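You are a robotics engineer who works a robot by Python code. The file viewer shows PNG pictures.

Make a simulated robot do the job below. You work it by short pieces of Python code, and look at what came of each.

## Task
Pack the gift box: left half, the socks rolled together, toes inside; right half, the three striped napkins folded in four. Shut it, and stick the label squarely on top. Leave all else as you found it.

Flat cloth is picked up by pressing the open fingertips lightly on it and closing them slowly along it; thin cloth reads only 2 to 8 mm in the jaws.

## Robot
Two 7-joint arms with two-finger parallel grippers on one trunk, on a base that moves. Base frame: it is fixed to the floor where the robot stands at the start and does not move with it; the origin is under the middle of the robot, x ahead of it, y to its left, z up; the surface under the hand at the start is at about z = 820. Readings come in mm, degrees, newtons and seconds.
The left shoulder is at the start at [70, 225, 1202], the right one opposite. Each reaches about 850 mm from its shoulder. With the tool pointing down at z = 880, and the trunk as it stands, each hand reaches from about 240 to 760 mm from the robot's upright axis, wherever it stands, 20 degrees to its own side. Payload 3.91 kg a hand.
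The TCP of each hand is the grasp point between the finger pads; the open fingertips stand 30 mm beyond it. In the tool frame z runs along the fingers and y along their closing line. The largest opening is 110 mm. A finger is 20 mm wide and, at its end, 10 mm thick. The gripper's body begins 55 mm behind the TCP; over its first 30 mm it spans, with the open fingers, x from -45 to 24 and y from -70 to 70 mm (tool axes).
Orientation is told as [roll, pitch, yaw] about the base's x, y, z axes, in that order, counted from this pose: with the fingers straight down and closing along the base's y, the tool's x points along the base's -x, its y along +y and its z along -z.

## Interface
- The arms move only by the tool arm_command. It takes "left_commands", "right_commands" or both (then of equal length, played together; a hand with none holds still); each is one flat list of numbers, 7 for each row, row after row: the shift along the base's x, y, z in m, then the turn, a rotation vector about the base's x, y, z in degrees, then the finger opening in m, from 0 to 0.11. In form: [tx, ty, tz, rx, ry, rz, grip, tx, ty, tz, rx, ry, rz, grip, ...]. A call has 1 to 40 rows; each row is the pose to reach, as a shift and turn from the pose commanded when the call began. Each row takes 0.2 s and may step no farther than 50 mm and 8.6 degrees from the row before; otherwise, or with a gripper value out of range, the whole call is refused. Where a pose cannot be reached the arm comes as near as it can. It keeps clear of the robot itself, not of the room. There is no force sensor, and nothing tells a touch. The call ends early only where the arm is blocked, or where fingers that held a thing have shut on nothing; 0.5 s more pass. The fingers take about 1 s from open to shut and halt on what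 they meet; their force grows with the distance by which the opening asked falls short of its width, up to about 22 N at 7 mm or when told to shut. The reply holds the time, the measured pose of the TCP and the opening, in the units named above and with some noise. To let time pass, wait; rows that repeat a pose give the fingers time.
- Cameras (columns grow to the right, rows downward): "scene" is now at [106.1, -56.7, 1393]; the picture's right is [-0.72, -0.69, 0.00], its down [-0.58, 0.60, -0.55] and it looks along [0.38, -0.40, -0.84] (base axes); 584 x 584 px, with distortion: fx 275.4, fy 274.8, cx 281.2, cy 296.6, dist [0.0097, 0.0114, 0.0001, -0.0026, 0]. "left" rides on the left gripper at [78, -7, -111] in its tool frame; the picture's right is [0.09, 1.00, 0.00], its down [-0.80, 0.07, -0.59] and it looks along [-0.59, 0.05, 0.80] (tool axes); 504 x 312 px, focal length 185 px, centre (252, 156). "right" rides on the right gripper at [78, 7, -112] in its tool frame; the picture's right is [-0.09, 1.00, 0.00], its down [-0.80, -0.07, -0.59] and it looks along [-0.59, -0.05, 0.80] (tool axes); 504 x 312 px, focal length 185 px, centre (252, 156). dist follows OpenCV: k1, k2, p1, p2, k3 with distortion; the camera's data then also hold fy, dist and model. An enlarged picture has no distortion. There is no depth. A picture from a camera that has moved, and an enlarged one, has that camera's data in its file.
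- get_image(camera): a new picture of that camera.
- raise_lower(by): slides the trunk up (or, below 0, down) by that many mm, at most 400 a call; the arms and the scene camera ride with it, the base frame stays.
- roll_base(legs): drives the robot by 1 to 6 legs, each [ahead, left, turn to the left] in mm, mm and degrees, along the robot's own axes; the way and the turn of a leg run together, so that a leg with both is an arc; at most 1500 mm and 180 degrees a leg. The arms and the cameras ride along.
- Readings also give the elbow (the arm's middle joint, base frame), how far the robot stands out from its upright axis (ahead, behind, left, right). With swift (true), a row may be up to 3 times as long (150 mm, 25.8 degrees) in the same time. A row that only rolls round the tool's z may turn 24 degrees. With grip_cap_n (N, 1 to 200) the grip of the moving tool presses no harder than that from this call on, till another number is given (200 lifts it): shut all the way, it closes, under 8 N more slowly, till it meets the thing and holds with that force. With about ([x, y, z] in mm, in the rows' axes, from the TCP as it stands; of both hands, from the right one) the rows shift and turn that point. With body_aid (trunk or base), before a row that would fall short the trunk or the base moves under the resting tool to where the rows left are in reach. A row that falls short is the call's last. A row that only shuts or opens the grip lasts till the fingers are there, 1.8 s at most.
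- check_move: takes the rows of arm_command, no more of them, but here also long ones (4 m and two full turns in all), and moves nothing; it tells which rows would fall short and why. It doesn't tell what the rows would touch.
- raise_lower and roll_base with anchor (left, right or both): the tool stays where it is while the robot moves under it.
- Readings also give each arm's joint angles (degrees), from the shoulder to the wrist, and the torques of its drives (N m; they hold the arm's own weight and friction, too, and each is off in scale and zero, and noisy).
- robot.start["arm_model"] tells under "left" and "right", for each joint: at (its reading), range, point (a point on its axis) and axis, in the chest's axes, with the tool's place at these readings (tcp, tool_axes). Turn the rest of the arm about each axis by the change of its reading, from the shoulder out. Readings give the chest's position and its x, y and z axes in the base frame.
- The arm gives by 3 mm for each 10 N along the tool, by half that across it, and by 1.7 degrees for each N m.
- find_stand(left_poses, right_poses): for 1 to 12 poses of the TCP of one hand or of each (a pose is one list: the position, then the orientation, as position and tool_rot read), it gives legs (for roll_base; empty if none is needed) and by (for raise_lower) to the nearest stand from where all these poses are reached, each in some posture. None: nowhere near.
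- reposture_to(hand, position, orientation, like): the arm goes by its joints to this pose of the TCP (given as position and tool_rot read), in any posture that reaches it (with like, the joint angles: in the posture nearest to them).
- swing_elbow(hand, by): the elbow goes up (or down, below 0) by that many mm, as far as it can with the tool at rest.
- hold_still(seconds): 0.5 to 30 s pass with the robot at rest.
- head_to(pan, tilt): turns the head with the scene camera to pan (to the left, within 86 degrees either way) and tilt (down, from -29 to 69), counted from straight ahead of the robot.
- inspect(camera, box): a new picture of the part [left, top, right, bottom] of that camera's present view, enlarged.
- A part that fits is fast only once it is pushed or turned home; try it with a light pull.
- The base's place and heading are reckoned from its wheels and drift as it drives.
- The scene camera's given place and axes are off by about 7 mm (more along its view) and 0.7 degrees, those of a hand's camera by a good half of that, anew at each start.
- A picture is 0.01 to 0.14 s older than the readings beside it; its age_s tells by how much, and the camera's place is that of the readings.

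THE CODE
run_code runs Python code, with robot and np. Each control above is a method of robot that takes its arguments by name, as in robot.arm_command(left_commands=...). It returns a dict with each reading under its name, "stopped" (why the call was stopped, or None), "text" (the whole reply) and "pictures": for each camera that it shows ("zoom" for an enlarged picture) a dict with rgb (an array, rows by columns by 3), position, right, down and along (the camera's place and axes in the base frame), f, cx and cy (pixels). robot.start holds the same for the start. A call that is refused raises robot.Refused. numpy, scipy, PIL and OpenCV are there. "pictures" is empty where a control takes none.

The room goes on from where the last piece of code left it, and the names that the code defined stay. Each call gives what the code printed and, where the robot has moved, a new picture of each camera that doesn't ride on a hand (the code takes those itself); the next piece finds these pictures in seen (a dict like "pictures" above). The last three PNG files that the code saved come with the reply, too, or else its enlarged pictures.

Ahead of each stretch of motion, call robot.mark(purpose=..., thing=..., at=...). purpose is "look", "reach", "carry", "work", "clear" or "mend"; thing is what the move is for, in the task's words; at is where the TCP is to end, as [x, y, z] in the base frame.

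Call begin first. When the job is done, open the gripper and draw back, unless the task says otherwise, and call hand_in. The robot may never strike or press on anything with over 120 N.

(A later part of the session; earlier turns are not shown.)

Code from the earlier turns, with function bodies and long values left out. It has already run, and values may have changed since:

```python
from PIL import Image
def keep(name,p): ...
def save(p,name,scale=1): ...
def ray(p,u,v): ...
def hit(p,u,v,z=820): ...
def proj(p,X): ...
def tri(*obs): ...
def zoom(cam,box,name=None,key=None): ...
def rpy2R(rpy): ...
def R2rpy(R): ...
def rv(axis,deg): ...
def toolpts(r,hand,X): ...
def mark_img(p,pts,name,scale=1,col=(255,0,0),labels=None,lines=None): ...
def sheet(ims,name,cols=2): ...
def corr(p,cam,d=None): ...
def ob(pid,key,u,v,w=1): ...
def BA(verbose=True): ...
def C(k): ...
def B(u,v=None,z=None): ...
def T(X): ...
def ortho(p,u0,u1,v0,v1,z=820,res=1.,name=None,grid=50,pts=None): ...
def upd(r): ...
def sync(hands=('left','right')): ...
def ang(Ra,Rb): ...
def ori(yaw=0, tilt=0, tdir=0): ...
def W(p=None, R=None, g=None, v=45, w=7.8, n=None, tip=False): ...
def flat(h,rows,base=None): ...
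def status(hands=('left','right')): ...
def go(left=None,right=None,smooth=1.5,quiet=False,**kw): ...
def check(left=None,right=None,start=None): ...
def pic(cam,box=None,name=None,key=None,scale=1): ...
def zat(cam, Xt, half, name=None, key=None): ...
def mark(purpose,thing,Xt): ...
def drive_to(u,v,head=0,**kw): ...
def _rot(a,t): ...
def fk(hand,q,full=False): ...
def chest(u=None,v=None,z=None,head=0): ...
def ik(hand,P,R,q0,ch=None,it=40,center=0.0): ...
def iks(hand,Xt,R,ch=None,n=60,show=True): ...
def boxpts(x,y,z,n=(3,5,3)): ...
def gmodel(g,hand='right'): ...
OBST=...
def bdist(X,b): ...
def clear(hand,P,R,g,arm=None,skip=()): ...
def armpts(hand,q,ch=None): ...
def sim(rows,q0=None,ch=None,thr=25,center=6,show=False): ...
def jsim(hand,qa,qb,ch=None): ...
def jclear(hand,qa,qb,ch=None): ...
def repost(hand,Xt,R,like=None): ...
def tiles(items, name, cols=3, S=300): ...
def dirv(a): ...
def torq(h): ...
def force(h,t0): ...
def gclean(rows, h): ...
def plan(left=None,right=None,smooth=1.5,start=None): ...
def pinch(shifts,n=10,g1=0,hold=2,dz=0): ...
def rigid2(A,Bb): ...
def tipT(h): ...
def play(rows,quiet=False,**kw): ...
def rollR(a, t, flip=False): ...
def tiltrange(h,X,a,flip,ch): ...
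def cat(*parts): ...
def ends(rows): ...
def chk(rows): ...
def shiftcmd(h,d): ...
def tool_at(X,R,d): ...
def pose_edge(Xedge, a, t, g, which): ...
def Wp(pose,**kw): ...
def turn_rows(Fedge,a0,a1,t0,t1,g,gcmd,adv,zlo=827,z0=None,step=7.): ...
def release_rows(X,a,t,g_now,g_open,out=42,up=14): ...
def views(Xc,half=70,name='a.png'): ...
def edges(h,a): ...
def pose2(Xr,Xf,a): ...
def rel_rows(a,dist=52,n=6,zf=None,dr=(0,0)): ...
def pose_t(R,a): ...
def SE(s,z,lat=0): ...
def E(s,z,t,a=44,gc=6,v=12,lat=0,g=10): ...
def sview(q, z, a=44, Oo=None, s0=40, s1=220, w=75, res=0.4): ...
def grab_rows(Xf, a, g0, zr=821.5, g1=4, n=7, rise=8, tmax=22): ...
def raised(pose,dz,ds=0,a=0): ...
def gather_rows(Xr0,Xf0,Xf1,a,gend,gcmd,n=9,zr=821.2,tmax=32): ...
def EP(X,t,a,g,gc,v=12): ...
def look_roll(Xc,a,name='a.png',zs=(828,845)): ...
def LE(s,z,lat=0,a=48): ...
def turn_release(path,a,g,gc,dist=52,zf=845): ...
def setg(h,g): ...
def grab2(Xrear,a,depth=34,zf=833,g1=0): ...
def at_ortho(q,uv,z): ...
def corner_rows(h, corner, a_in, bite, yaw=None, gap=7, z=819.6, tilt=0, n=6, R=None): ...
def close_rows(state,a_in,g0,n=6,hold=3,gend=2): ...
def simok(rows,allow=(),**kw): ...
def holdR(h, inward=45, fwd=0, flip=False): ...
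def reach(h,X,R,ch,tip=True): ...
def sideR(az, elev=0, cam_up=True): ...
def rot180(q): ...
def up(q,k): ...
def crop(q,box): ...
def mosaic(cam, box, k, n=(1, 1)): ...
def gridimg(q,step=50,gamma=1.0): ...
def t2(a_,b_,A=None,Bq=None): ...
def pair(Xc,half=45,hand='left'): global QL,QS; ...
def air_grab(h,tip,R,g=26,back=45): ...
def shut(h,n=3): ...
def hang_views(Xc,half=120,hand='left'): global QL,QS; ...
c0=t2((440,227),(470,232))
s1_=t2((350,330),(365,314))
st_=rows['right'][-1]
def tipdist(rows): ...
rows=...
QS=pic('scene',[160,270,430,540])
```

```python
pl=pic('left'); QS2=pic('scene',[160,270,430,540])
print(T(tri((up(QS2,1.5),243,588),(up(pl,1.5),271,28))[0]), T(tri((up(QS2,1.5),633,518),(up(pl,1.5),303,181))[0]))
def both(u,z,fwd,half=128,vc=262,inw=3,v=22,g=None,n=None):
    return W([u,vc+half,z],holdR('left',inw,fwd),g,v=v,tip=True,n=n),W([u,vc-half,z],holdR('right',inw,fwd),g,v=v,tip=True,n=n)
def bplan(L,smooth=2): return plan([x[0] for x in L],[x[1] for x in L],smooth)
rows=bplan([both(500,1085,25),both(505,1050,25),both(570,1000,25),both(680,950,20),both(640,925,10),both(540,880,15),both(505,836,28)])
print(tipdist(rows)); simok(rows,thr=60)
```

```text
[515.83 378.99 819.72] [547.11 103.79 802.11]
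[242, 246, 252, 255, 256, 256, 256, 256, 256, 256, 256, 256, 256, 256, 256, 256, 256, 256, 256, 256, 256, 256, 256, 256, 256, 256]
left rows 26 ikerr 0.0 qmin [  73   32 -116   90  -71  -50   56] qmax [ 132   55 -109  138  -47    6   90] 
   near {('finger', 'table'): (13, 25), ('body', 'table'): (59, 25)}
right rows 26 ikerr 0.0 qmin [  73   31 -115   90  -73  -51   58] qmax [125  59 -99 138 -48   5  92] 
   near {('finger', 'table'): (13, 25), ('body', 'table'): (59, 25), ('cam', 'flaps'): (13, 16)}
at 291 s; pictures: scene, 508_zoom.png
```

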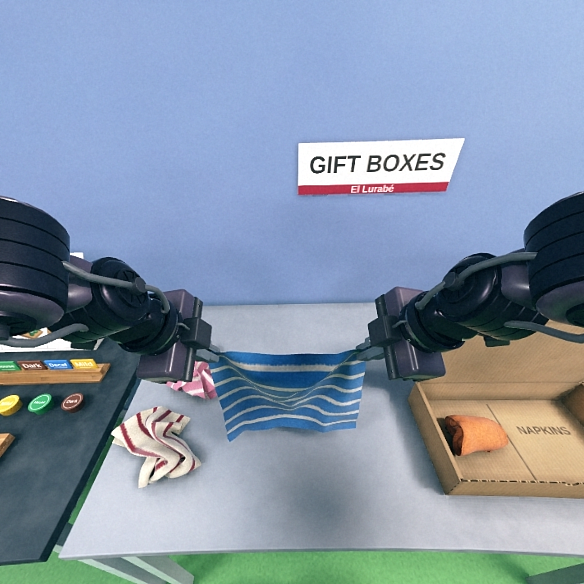

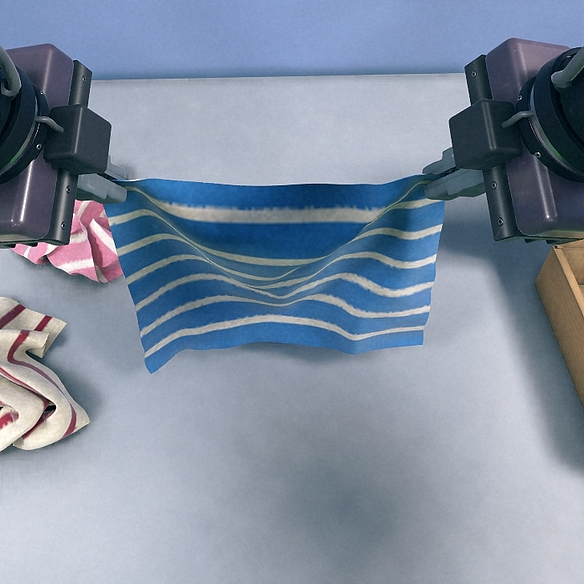

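```python
vc=272
rows=bplan([both(495,1095,15,vc=vc),both(555,1035,20,vc=vc),both(630,980,22,vc=vc),both(690,948,22,vc=vc)]); simok(rows,thr=40)
mark('work','the blue striped napkin',[690,400,975])
play(rows)
upd(robot.head_to(pan=0,tilt=50))
def nview(X=(560,272,822),half=210,box=(440,760,90,460),z=822,res=0.45,name='a.png'):
    q=zat('scene',X,half); ortho(q,*box,z=z,res=res,grid=20,name=name); return q
q=nview(); save(q,'b.png')
```

```text
left rows 16 ikerr 0.0 qmin [  96   34 -116   90  -72  -11   54] qmax [ 133   55 -109  134  -59   10   84] 
   near {}
right rows 16 ikerr 0.0 qmin [  96   30 -116   89  -73  -11   58] qmax [127  58 -99 134 -59   9  88] 
   near {('cam', 'flaps'): (23, 15)}
t 294.8 rows 16
left T [679.2 400.7 975.8] tip [690.3 399.2 948. ] err [ 0.4 -0.9  0. ] aerr 0.4 open 1.9 q [ 106   30 -123   92  -52   -6   61] elb [ 416  620 1340]
right T [678.5 142.2 976. ] tip [689.7 143.7 948.2] err [-0.3 -0.2  0.2] aerr 0.2 open 1.9 q [ 102   28 -117   91  -56   -8   62] elb [ 426  -93 1327]
at 296 s; pictures: scene, a.png, b.png
```

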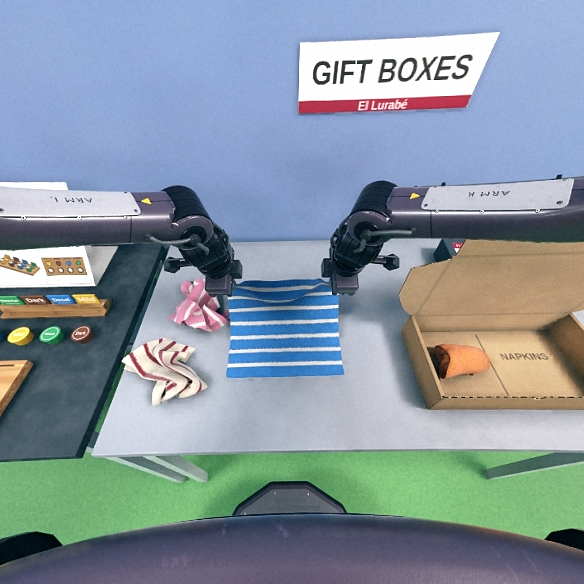

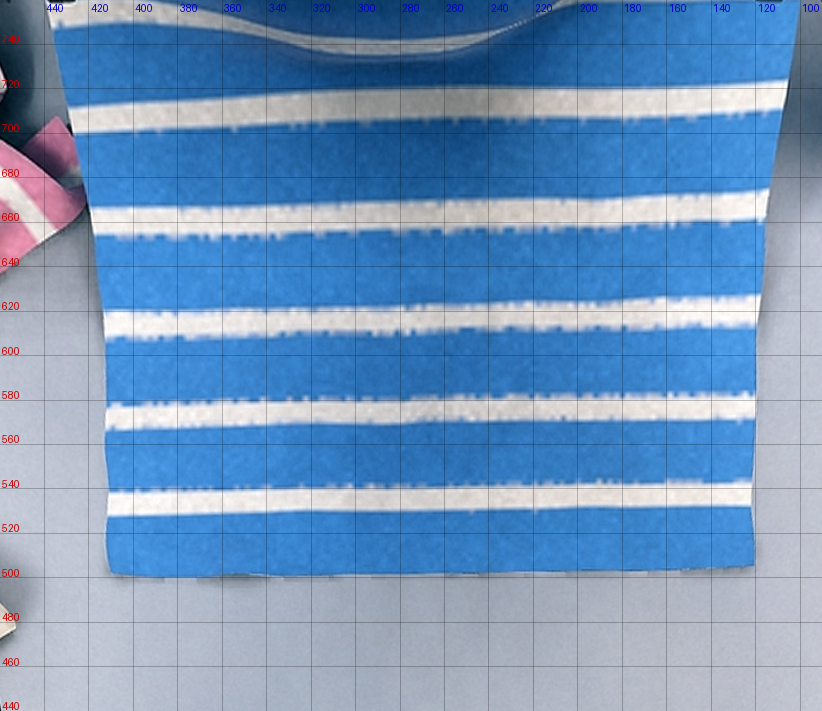

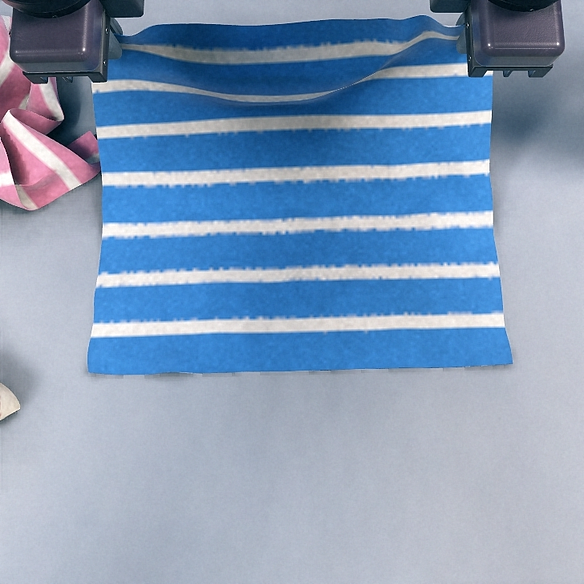

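```python
def fold_path(uf,vc,half,tilt,r=117,rot=0,angs=(88,65,42,22)):
    L=[]
    for a_,fw in zip(angs,np.linspace(22,tilt,len(angs))):
        u=uf-r*np.cos(np.radians(a_)); z=823+r*np.sin(np.radians(a_)); l,r_=both(u,z,fw,half,vc,v=20)
        l['p'][0]-=rot; r_['p'][0]+=rot; L.append((l,r_))
    return L
rows=bplan(fold_path(646,267,135,35,rot=2)); simok(rows,thr=30)
mark('work','the blue striped napkin',[520,402,890])
play(rows)
q=nview(box=(440,700,90,460)); save(q,'b.png'); sheet([Image.fromarray(pic(h,[130,30,374,181])['rgb']) for h in('left','right')],'c.png')
```

```text
left rows 12 ikerr 0.0 qmin [  73   32 -119   93  -59  -54   47] qmax [ 103   52 -109  123  -40   -8   64] 
   near {}
right rows 12 ikerr 0.0 qmin [  74   30 -115   91  -60  -55   52] qmax [ 100   48 -109  121  -43  -10   66] 
   near {('cam', 'flaps'): (15, 2)}
t 299.0 rows 12
left T [517.9 402.9 891.9] tip [535.  401.4 867.3] err [-0.5 -0.7  0.5] aerr 0.3 open 1.9 q [  88   46 -125  123  -38  -51   58] elb [ 374  687 1259]
right T [522.1 130.  891.6] tip [539.4 131.6 867.1] err [-0.2 -0.5  0.2] aerr 0.2 open 1.9 q [  91   40 -127  122  -41  -51   66] elb [ 399 -147 1269]
at 299 s; pictures: scene, a.png, b.png, c.png
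```

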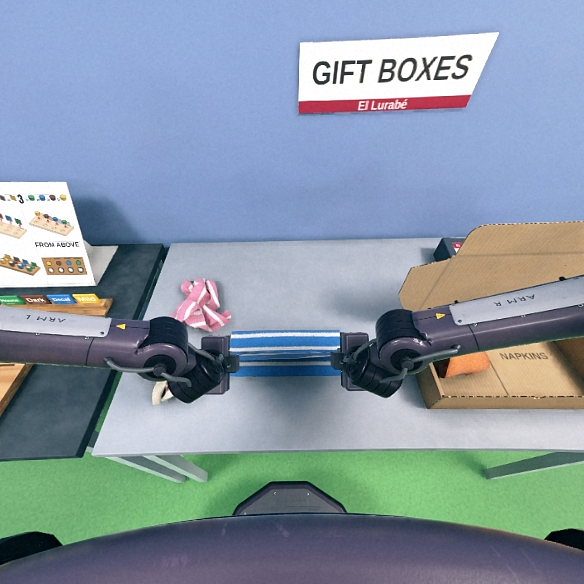

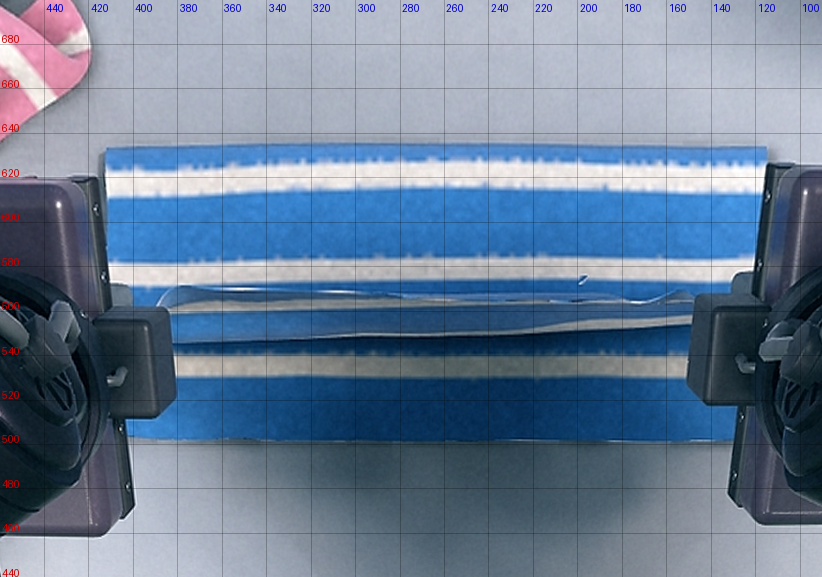

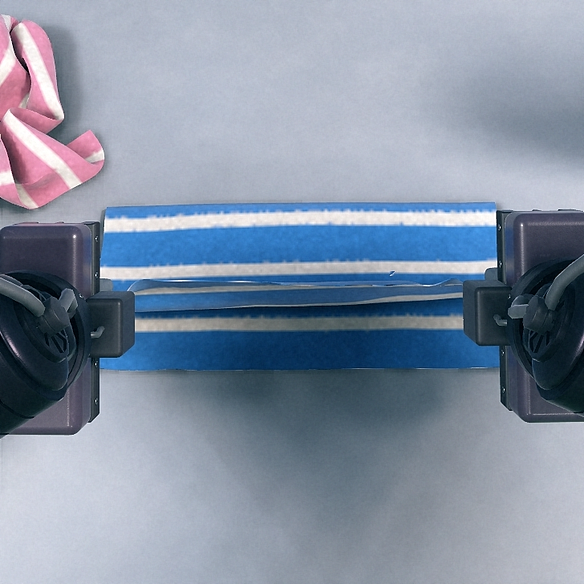

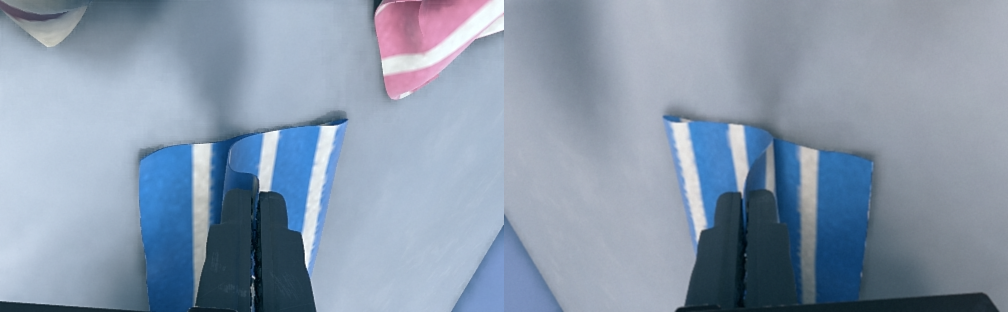

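```python
def bp(u,z,fw,half,vc,rot=0,v=22,inw=3):
    l,r_=both(u,z,fw,half,vc,inw,v); l['p'][0]-=rot; r_['p'][0]+=rot; return (l,r_)
rows=bplan([bp(620,930,25,135,268,2),bp(690,925,22,135,270,2),bp(655,938,22,135,268,2),bp(595,884,28,135,267,2),bp(548,845,35,135,267,2,v=16)],smooth=1.5); simok(rows,thr=30)
mark('mend','the blue striped napkin',[535,402,868])
play(rows)
q=nview(box=(440,700,90,460)); sheet([Image.fromarray(pic(h,[130,30,374,181])['rgb']) for h in('left','right')],'c.png')
```

```text
left rows 20 ikerr 0.0 qmin [  66   37 -120   91  -64  -54   38] qmax [ 88  52 -99 122 -33 -19  59] 
   near {('finger', 'table'): (21, 19)}
right rows 20 ikerr 0.0 qmin [  68   34 -122   90  -64  -55   43] qmax [  88   49 -101  121  -36  -18   63] 
   near {('finger', 'table'): (21, 19), ('cam', 'flaps'): (12, 10)}
t 303.3 rows 20
left T [528.7 403.2 870.2] tip [545.9 401.7 845.6] err [-0.1 -0.3  0.7] aerr 0.2 open 1.9 q [  86   45 -126  119  -32  -51   53] elb [ 377  683 1249]
right T [532.5 130.5 869.7] tip [549.7 132.  845.2] err [-0.3  0.1  0.2] aerr 0.2 open 1.9 q [  85   40 -126  118  -35  -51   59] elb [ 396 -149 1248]
at 303 s; pictures: scene, a.png, c.png
```

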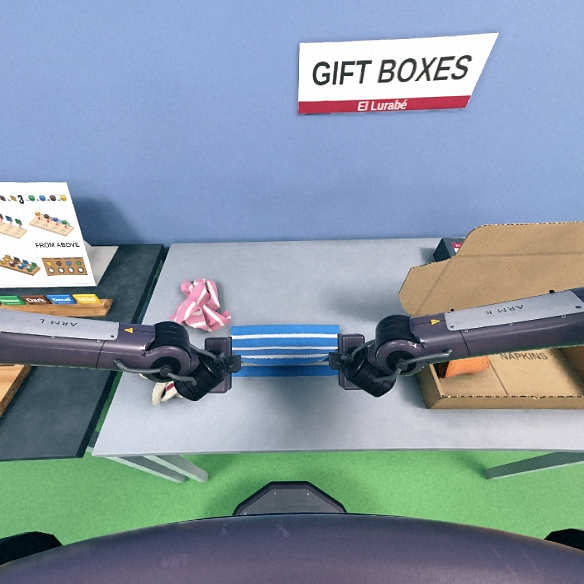

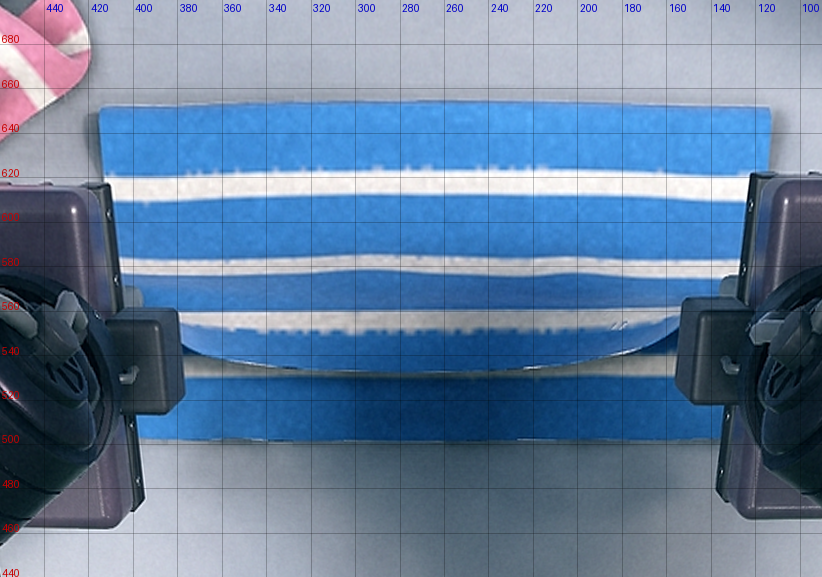

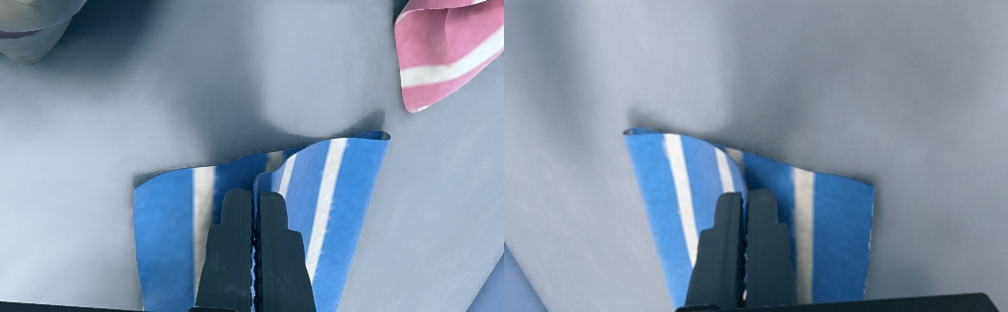

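```python
rows=bplan([bp(521,833,40,135,267,2,v=10)],smooth=1); simok(rows,thr=30)
play(rows)
q=nview(box=(440,700,90,460)); sheet([Image.fromarray(pic(h,[160,60,344,174])['rgb']) for h in('left','right')],'c.png')
```

```text
left rows 5 ikerr 0.0 qmin [  69   47 -123  119  -30  -61   23] qmax [  81   53 -121  121   -5  -52   48] 
   near {('finger', 'table'): (8, 4)}
right rows 5 ikerr 0.0 qmin [  72   43 -122  117  -34  -62   31] qmax [  82   48 -121  120  -11  -53   54] 
   near {('finger', 'table'): (8, 4)}
t 304.9 rows 5
left T [499.7 403.  856.6] tip [518.9 401.5 833.6] err [-0.  -0.6  0.7] aerr 0.2 open 1.9 q [  80   48 -132  122   -9  -60   34] elb [ 361  695 1227]
right T [504.  130.4 856.3] tip [523.2 131.9 833.3] err [ 0.2 -0.1  0.4] aerr 0.1 open 1.9 q [  82   42 -131  121  -18  -62   46] elb [ 388 -155 1231]
at 305 s; pictures: scene, a.png, c.png
```

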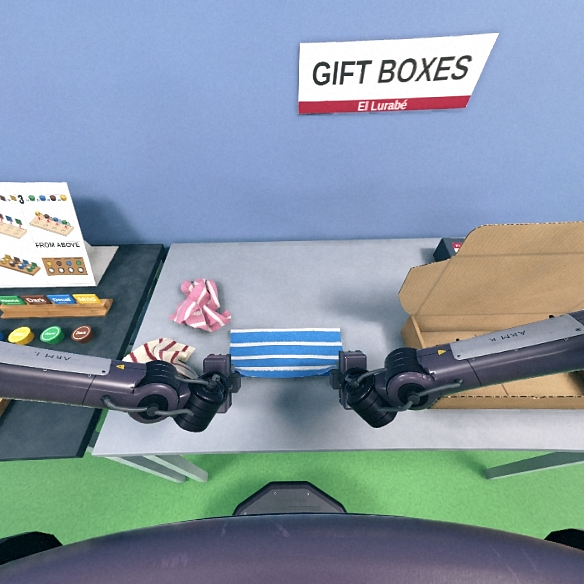

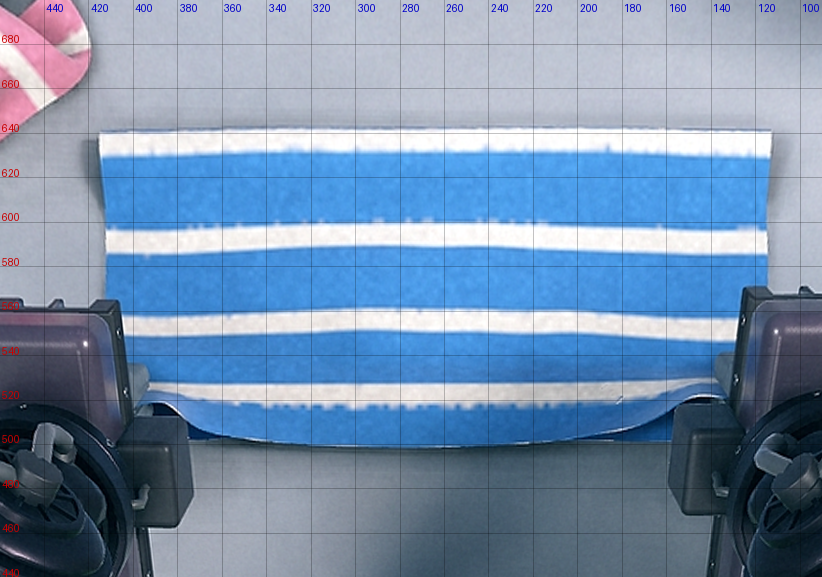

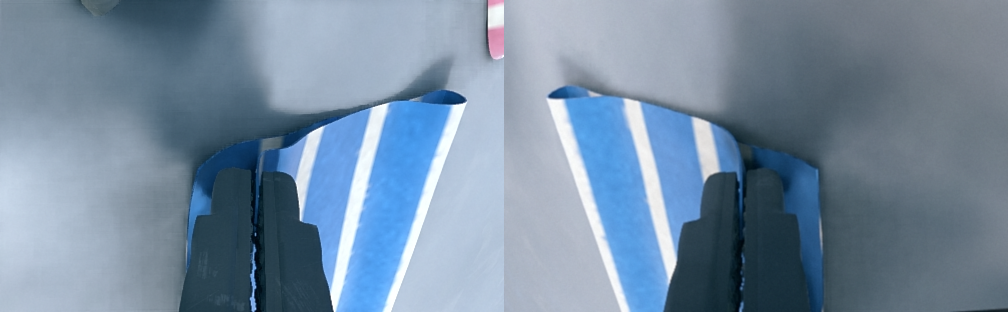

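```python
L=[bp(517,836,38,137,267,2,v=5),bp(505,846,30,152,267,2,v=10),bp(505,930,10,165,267,2,v=30)]
L[0][0]['g']=L[0][1]['g']=24; L[0][0]['n']=3
L[1][0]['g']=L[1][1]['g']=32
rows=bplan(L,smooth=1); simok(rows,thr=30)
mark('clear','the blue striped napkin',[505,432,960])
play(rows)
q=nview(box=(440,700,90,460)); save(q,'b.png')
```

```text
left rows 10 ikerr 0.0 qmin [  60   50 -127  121  -78  -60   25] qmax [ 82  58 -87 124  -8 -17  66] 
   near {('finger', 'table'): (5, 2)}
right rows 10 ikerr 0.0 qmin [  63   44 -129  120  -77  -61   35] qmax [ 84  54 -89 123 -16 -17  69] 
   near {('finger', 'table'): (5, 2)}
t 307.4 rows 10
left T [498.1 433.8 960.4] tip [503.2 432.1 930.9] err [0.3 0.3 0.9] aerr 0.4 open 31.6 q [ 88  54 -99 122 -75 -15  66] elb [ 348  712 1266]
right T [501.8 100.  959.8] tip [507.  101.6 930.3] err [ 0.  -0.5  0.3] aerr 0.2 open 32.5 q [  91   49 -103  122  -73  -14   70] elb [ 368 -183 1278]
at 307 s; pictures: scene, a.png, b.png
```

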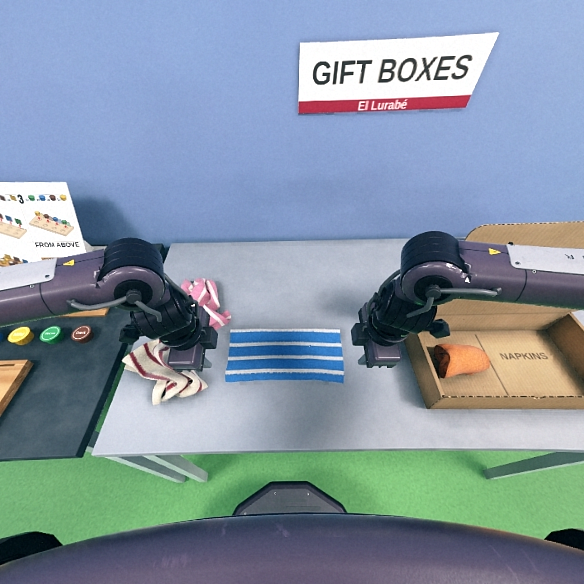

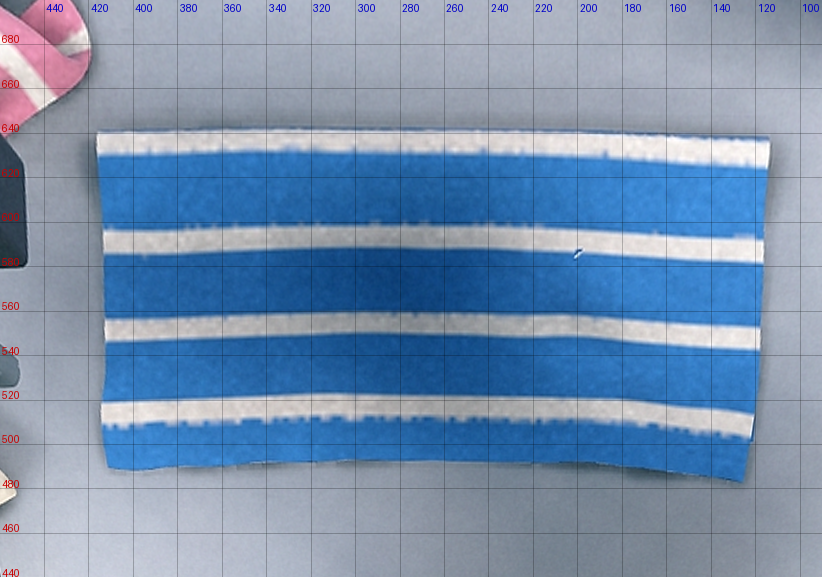

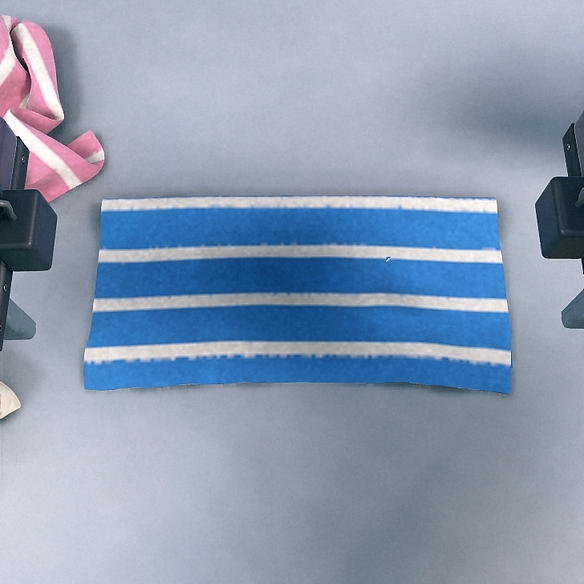

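```python
Rp=holdR('right',0,9)
def near_edge(u,v,z,g=50): return np.array([u,v,z])+np.array([np.cos(np.radians(9)),0,np.sin(np.radians(9))])*g/2
rows=plan(None,[W(near_edge(474,140,850),Rp,50,v=25,tip=True),W(near_edge(476,140,821),v=10,tip=True),W(near_edge(499,140,821),v=6,tip=True),W(near_edge(494,138,845),v=12,tip=True),W([490,95,915],holdR('right',5,5),v=25,tip=True)],smooth=1); simok(rows,thr=30)
mark('mend','the blue striped napkin',[520,140,855])
play(rows)
q=nview(box=(440,700,90,460)); pic('right',name='b.png',scale=2)
```

```text
right rows 17 ikerr 0.0 qmin [  79   35 -111  104  -71  -24   67] qmax [  91   52 -106  120  -64  -10   74] 
   near {('finger', 'table'): (1, 7)}
t 311.2 rows 17
right T [486.8  91.7 944.8] tip [489.4  94.3 915. ] err [-0.5 -0.7  0. ] aerr 0.1 open 50.5 q [  90   52 -104  121  -71  -10   67] elb [ 359 -191 1272]
at 311 s; pictures: scene, a.png, b.png
```

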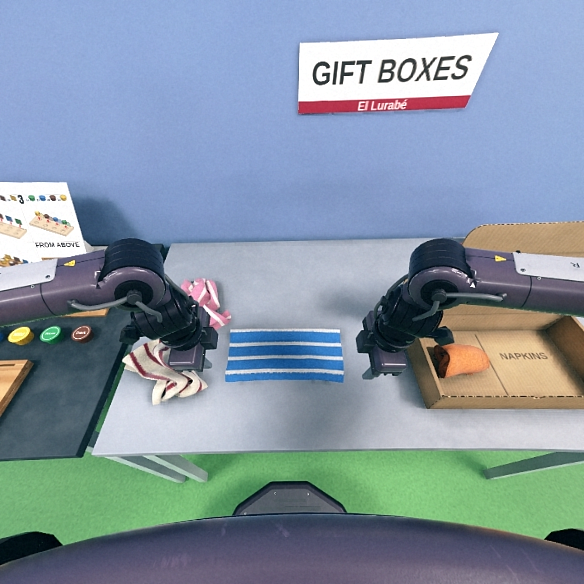

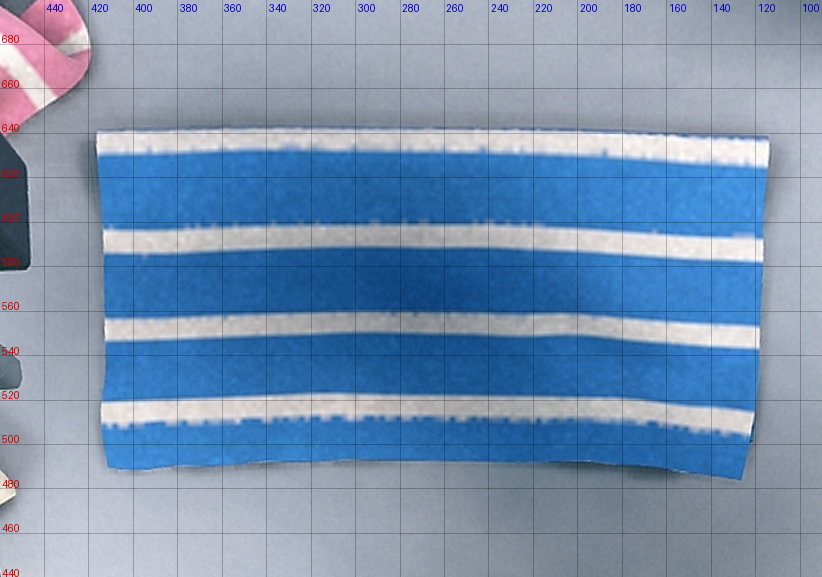

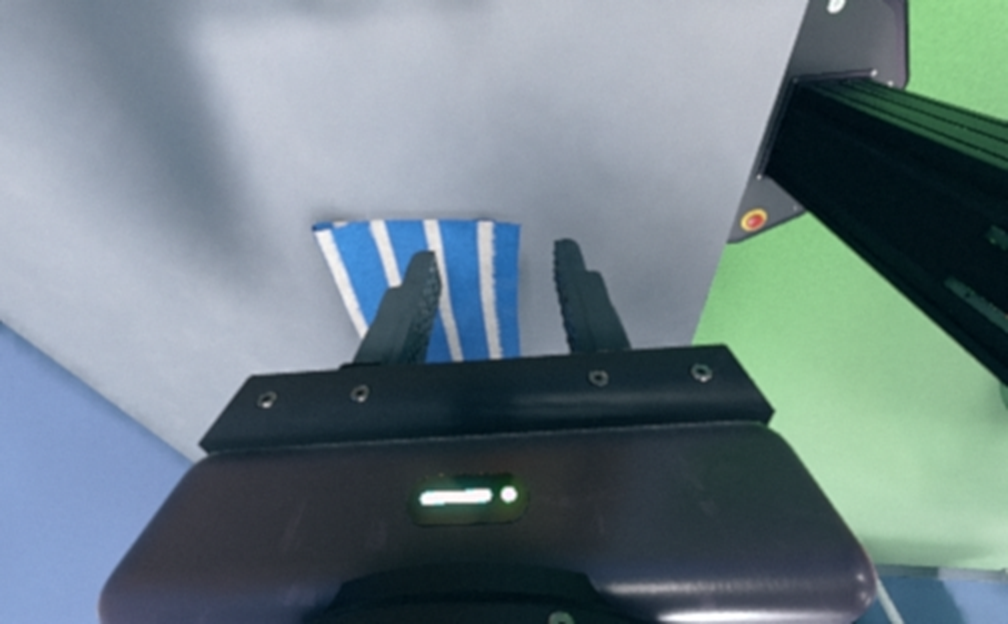

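```python
def near_pose(u,v,z,t,g,h='right'):
    # pose from the near finger's outer tip corner; t = forward tilt
    R=holdR(h,0,t); y=np.array([np.cos(np.radians(t)),0,np.sin(np.radians(t))]); return (B(np.array([u,v,z])+y*(g/2+9))-30*R[:,2],R,float(g))
rows=plan(None,[Wp(near_pose(489,142,850,12,4),v=25),Wp(near_pose(489,142,820,12,4),v=9),Wp(near_pose(503,142,820,12,4),v=5)],smooth=1)
sw=[]; gs=np.linspace(4,106,9)
for i in range(1,11):
    ga=gs[max(0,min(i-1,8))]; t=min(12,np.degrees(np.arcsin(7/(ga+9)))); P,R,_=near_pose(503,142,820,t,ga); sw.append((P,R,gs[min(i,8)]))
rows=cat(rows,{'right':sw}); rows=cat(rows,plan(None,[W(T(sw[-1][0])+[0,0,35],v=14),W([500,100,915],holdR('right',5,5),40,v=30,tip=True)],start=ends(rows),smooth=1)); simok(rows,thr=30)
mark('mend','the blue striped napkin',[560,142,855])
play(rows)
q=nview(box=(440,700,90,460)); pic('right',[120,60,384,223],name='b.png')
```

```text
right rows 28 ikerr 0.0 qmin [  76   29 -110   89  -69  -29   60] qmax [  93   50 -105  119  -63   -8   74] 
   near {('finger', 'table'): (0, 11)}
t 317.7 rows 28
right T [497.1  97.1 944.8] tip [499.8  99.8 915. ] err [-0.3 -0.3  0. ] aerr 0.1 open 40.3 q [  89   50 -103  119  -71  -10   67] elb [ 365 -186 1269]
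at 318 s; pictures: scene, a.png, b.png
```

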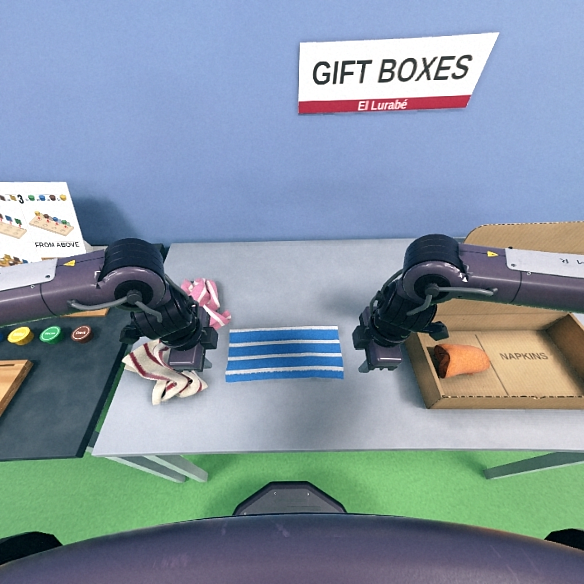

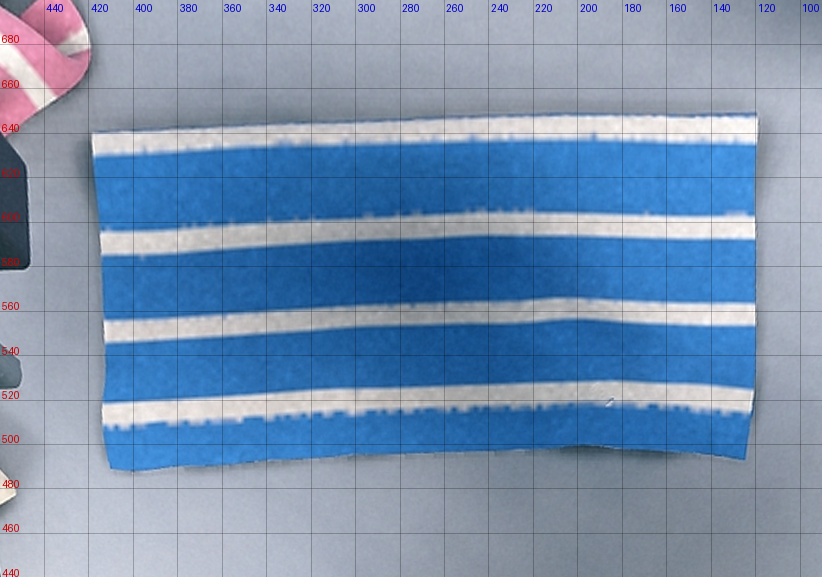

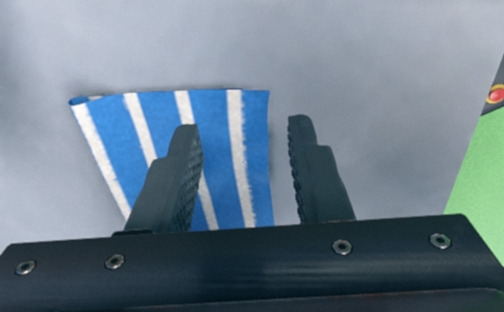

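```python
def endR(h,tilt,rot=0):
    # closing along v; right hand near (camera toward me), left hand far (camera away); leaning apart by tilt
    return ori(rot,tilt,rot) if h=='right' else ori(180+rot,tilt,180+rot)
for tl_ in(0,4,8):
    Lw=[W([600,300,900],ori(225),30,tip=True),W([632,131,860],endR('left',tl_),30,tip=True),W([632,131,821],tip=True)]
    Rw=[W([500,110,900],ori(45),30,tip=True),W([524,133,860],endR('right',tl_),30,tip=True),W([524,133,821],tip=True)]
    rows=plan(Lw,Rw); print(tl_); sim(rows,thr=30); print(chk(rows))
```

```text
0
left rows 15 ikerr 52.1 qmin [  63  -21 -122   11  -75  -66  -76] qmax [ 95  50 -33 120 -67  22  65] 
   near {('finger', 'table'): (3, 14)}
right rows 15 ikerr 0.0 qmin [  79   33 -112   96  -71  -12   69] qmax [  94   49 -104  118  -68   -4  154] 
   near {('finger', 'table'): (3, 14)}
15 left hand would fall short: row 12, 13, 14, 15 (row 12: the arm would meet the other arm; short by 19.0 mm and 5.0 degrees; no clear posture reaches the last pose from here; it does with the base 0.0 mm ahead and -100.0 to the left; it does with the tool turned by [-13.0, -7.0, 0.0] degrees about the base axes; with body_aid the robot looks for a place from which the rows are in reach)
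right hand would fall short: row 12, 13 (row 12: the arm would meet the other arm; short by 4.0 mm and 4.0 degrees; another posture of the arm reaches the last pose; with body_aid the robot looks for a place from which the rows are in reach)
False
4
left rows 15 ikerr 131.4 qmin [  87  -21 -145   37  -73  -14  -17] qmax [  95   50 -102  120  -53   50   65] 
   near {('finger', 'table'): (2, 14)}
right rows 15 ikerr 0.0 qmin [  77   35 -111   99  -71  -18   69] qmax [  94   49 -104  118  -68   -4  155] 
   near {('finger', 'table'): (2, 14)}
15 left hand would fall short: row 12, 13, 14, 15 (row 12: the arm would meet the other arm; short by 17.0 mm and 4.0 degrees; no clear posture reaches the last pose from here; it does with the base 0.0 mm ahead and -100.0 to the left; it does with the tool turned by [-13.0, -7.0, 1.0] degrees about the base axes; with body_aid the robot looks for a place from which the rows are in reach)
right hand would fall short: row 13 (row 13: the arm would meet the other arm; short by 6.0 mm and 4.0 degrees; another posture of the arm reaches the last pose; with body_aid the robot looks for a place from which the rows are in reach)
False
8
left rows 15 ikerr 54.1 qmin [  89  -21 -145   41  -73  -14  -12] qmax [  96   50 -102  120  -34   49   65] 
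   near {('finger', 'table'): (2, 14)}
right rows 15 ikerr 0.0 qmin [  75   36 -111  102  -71  -24   69] qmax [  94   49 -103  118  -67   -5  156] 
   near {('finger', 'table'): (2, 14)}
15 left hand would fall short: row 12, 13, 14, 15 (row 12: the arm would meet the robot's body; short by 15.0 mm and 4.0 degrees; no clear posture reaches the last pose from here; it does with the base 0.0 mm ahead and -100.0 to the left; it does with the tool turned by [-26.0, -14.0, 3.0] degrees about the base axes; with body_aid the robot looks for a place from which the rows are in reach)
False
at 318 s; pictures: scene
```

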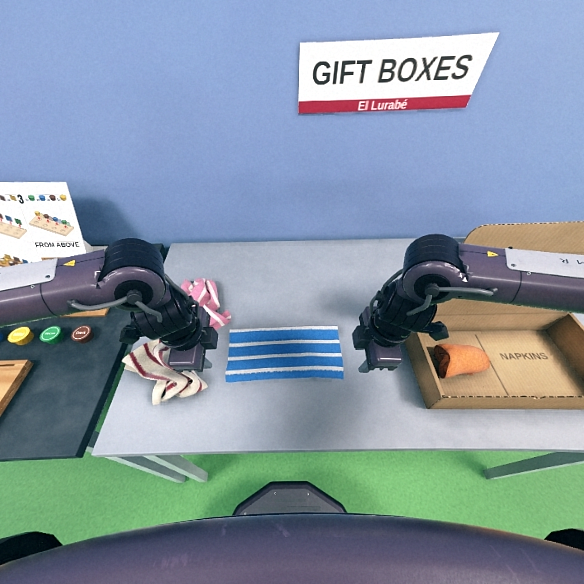

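```python
for bu,bv,hd in((90,160,0),(90,120,0),(120,120,0),(120,80,0),(110,200,-15),(110,160,-15),(110,200,-25)):
    ch=chest(bu,bv,1277,hd)
    print(bu,bv,hd,[ (np.round(s[0]).astype(int).tolist(),round(s[1])) for s in (ik('left',B(632,131,821)-30*endR('left',6)[:,2],endR('left',6),[95,20,-120,80,-60,10,0],ch,center=6), ik('right',B(524,133,821)-30*endR('right',6)[:,2],endR('right',6),[85,35,-110,100,-68,-15,150],ch,center=6))])
def fs(L,Rr):
    f=lambda X,R:[float(x) for x in list(B(X)-30*R[:,2])+list(R2rpy(R))]
    return robot.find_stand(left_poses=[f(*x) for x in L],right_poses=[f(*x) for x in Rr])['text']
print(fs([([632,131,821],endR('left',6))],[([524,133,821],endR('right',6))]))
```

```text
90 160 0 [([82, -16, -130, 35, -63, 31, -31], 0), ([76, 17, -104, 92, -70, -19, 163], 0)]
90 120 0 [([85, -7, -127, 46, -62, 26, -31], 0), ([75, 10, -104, 86, -71, -19, 165], 0)]
120 120 0 [([87, -2, -124, 58, -62, 20, -25], 0), ([72, 12, -101, 91, -74, -23, 169], 0)]
120 80 0 [([88, 5, -124, 65, -61, 18, -27], 0), ([69, 5, -96, 84, -78, -26, 168], 0)]
110 200 -15 [([87, 8, -122, 64, -61, 17, -16], 0), ([77, 6, -106, 86, -69, -17, 154], 0)]
110 160 -15 [([88, 15, -122, 71, -60, 14, -17], 0), ([76, -1, -105, 81, -70, -17, 156], 0)]
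110 200 -25 [([89, 25, -121, 77, -60, 11, -11], 0), ([76, -6, -106, 76, -69, -15, 147], 0)]
legs: [[75.0, -75.0, 0.0]]
by: -100.0
at 318 s; pictures: scene
```

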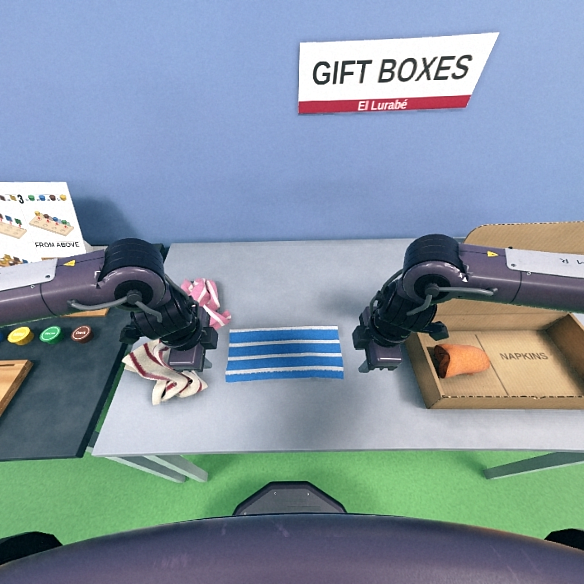

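```python
mark('reach','the blue striped napkin',[632,131,851])
r=drive_to(105,135,anchor='right'); status()
q=nview(box=(440,700,60,460))
for tl_ in(0,3,6,9):
    Lw=[W([600,220,900],ori(225),30,tip=True),W([632,131,860],endR('left',tl_),30,tip=True),W([632,131,821],tip=True)]
    Rw=[W([500,115,900],ori(45),30,tip=True),W([524,133,860],endR('right',tl_,4),30,tip=True),W([524,133,821],tip=True)]
    rows=plan(Lw,Rw); print(tl_,chk(rows))
```

```text
base [107.8 133.8   0. ] 0.4 None [460.0, 260.0, 520.0, 410.0]
left T [518.1 308.9 960.1] tip [523.2 307.3 930.6] err [0. 0. 0.] aerr 0.0 open 31.6 q [ 88  54 -99 123 -75 -15  67] elb [ 368  587 1266]
right T [498.5  95.7 944.6] tip [501.1  98.4 914.8] err [0. 0. 0.] aerr 0.0 open 40.3 q [  88   27 -101  113  -74  -12   86] elb [ 456 -208 1263]
15 left hand would fall short: row 12 (row 12: the arm would meet the other arm; short by 9.0 mm and 4.0 degrees; another posture of the arm reaches the last pose; with body_aid the robot looks for a place from which the rows are in reach)
0 False
15 left hand would fall short: row 14 (row 14: the arm would meet the other arm; short by 9.0 mm and 1.0 degrees; another posture of the arm reaches the last pose; with body_aid the robot looks for a place from which the rows are in reach)
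3 False
6 True
9 True
at 321 s; pictures: scene, a.png
```

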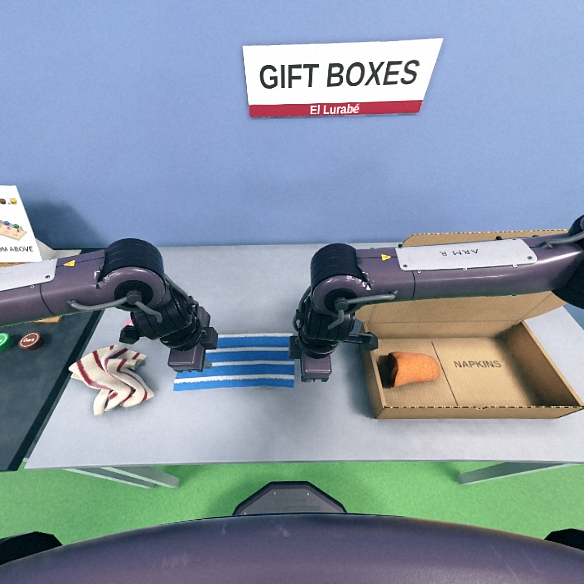

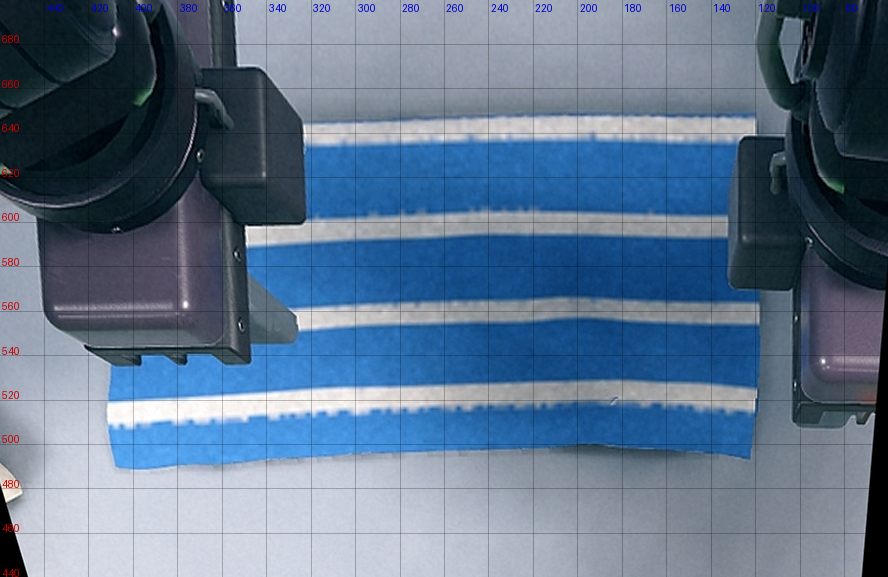

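```python
status()
q=pic('scene',None,'s0')
q2=zat('scene',[570,200,822],200,'s1')
import inspect as _i
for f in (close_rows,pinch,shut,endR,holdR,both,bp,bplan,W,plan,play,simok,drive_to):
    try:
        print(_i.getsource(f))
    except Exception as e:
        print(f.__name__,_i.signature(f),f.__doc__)
```

```text
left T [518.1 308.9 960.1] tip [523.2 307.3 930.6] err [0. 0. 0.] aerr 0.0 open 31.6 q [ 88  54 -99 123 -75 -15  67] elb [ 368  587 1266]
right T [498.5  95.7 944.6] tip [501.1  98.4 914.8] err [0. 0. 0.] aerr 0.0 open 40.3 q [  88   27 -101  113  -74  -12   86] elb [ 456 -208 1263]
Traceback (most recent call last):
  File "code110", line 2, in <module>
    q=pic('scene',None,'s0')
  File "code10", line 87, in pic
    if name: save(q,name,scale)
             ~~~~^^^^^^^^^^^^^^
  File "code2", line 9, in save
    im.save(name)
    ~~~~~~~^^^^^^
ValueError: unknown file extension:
at 321 s; pictures: none, as the robot has not moved
```

```python
import inspect as _i
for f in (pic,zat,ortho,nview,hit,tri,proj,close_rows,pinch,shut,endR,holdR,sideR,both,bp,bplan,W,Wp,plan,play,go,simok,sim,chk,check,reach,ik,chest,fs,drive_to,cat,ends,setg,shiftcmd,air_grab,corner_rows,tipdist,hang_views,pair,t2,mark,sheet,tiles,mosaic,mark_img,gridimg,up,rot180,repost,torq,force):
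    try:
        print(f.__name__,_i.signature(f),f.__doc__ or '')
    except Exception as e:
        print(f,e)
print(OBST)
q=pic('scene',None,'s0.png')
q2=zat('scene',[570,200,822],200,'s1.png')
```

```text
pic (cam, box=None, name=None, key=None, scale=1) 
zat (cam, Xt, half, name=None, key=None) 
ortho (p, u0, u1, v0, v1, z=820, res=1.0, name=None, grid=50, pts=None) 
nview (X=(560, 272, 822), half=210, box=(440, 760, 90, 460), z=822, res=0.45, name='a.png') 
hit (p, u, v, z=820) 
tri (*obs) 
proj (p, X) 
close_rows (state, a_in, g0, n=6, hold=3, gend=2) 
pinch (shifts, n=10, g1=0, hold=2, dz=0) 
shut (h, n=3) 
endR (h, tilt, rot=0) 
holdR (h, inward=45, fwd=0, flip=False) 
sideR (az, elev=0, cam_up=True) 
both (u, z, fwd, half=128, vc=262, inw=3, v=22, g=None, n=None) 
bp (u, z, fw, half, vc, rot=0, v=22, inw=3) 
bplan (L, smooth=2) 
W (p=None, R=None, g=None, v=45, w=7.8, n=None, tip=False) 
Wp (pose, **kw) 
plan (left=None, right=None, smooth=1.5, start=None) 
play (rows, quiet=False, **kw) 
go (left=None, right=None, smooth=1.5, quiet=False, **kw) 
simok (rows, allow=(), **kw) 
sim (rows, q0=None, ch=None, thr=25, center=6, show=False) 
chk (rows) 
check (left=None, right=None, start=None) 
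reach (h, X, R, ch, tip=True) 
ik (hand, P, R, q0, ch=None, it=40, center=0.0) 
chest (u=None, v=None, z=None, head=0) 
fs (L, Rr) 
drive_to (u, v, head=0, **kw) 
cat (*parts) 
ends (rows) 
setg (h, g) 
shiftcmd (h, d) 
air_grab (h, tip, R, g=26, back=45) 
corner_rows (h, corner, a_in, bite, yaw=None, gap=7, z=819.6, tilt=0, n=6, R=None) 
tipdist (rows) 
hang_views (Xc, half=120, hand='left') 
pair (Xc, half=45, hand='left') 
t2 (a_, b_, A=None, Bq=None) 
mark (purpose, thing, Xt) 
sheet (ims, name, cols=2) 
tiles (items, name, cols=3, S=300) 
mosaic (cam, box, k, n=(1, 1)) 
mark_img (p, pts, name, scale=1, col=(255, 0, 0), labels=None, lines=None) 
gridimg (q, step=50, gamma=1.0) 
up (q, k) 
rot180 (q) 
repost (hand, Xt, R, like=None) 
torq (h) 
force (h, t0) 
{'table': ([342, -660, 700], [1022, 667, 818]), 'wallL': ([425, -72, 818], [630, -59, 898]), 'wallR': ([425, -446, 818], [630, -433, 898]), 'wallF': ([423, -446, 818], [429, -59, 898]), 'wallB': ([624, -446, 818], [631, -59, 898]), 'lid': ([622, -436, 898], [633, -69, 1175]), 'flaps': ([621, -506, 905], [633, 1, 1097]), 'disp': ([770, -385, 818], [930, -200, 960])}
at 321 s; pictures: s0.png, s1.png
```

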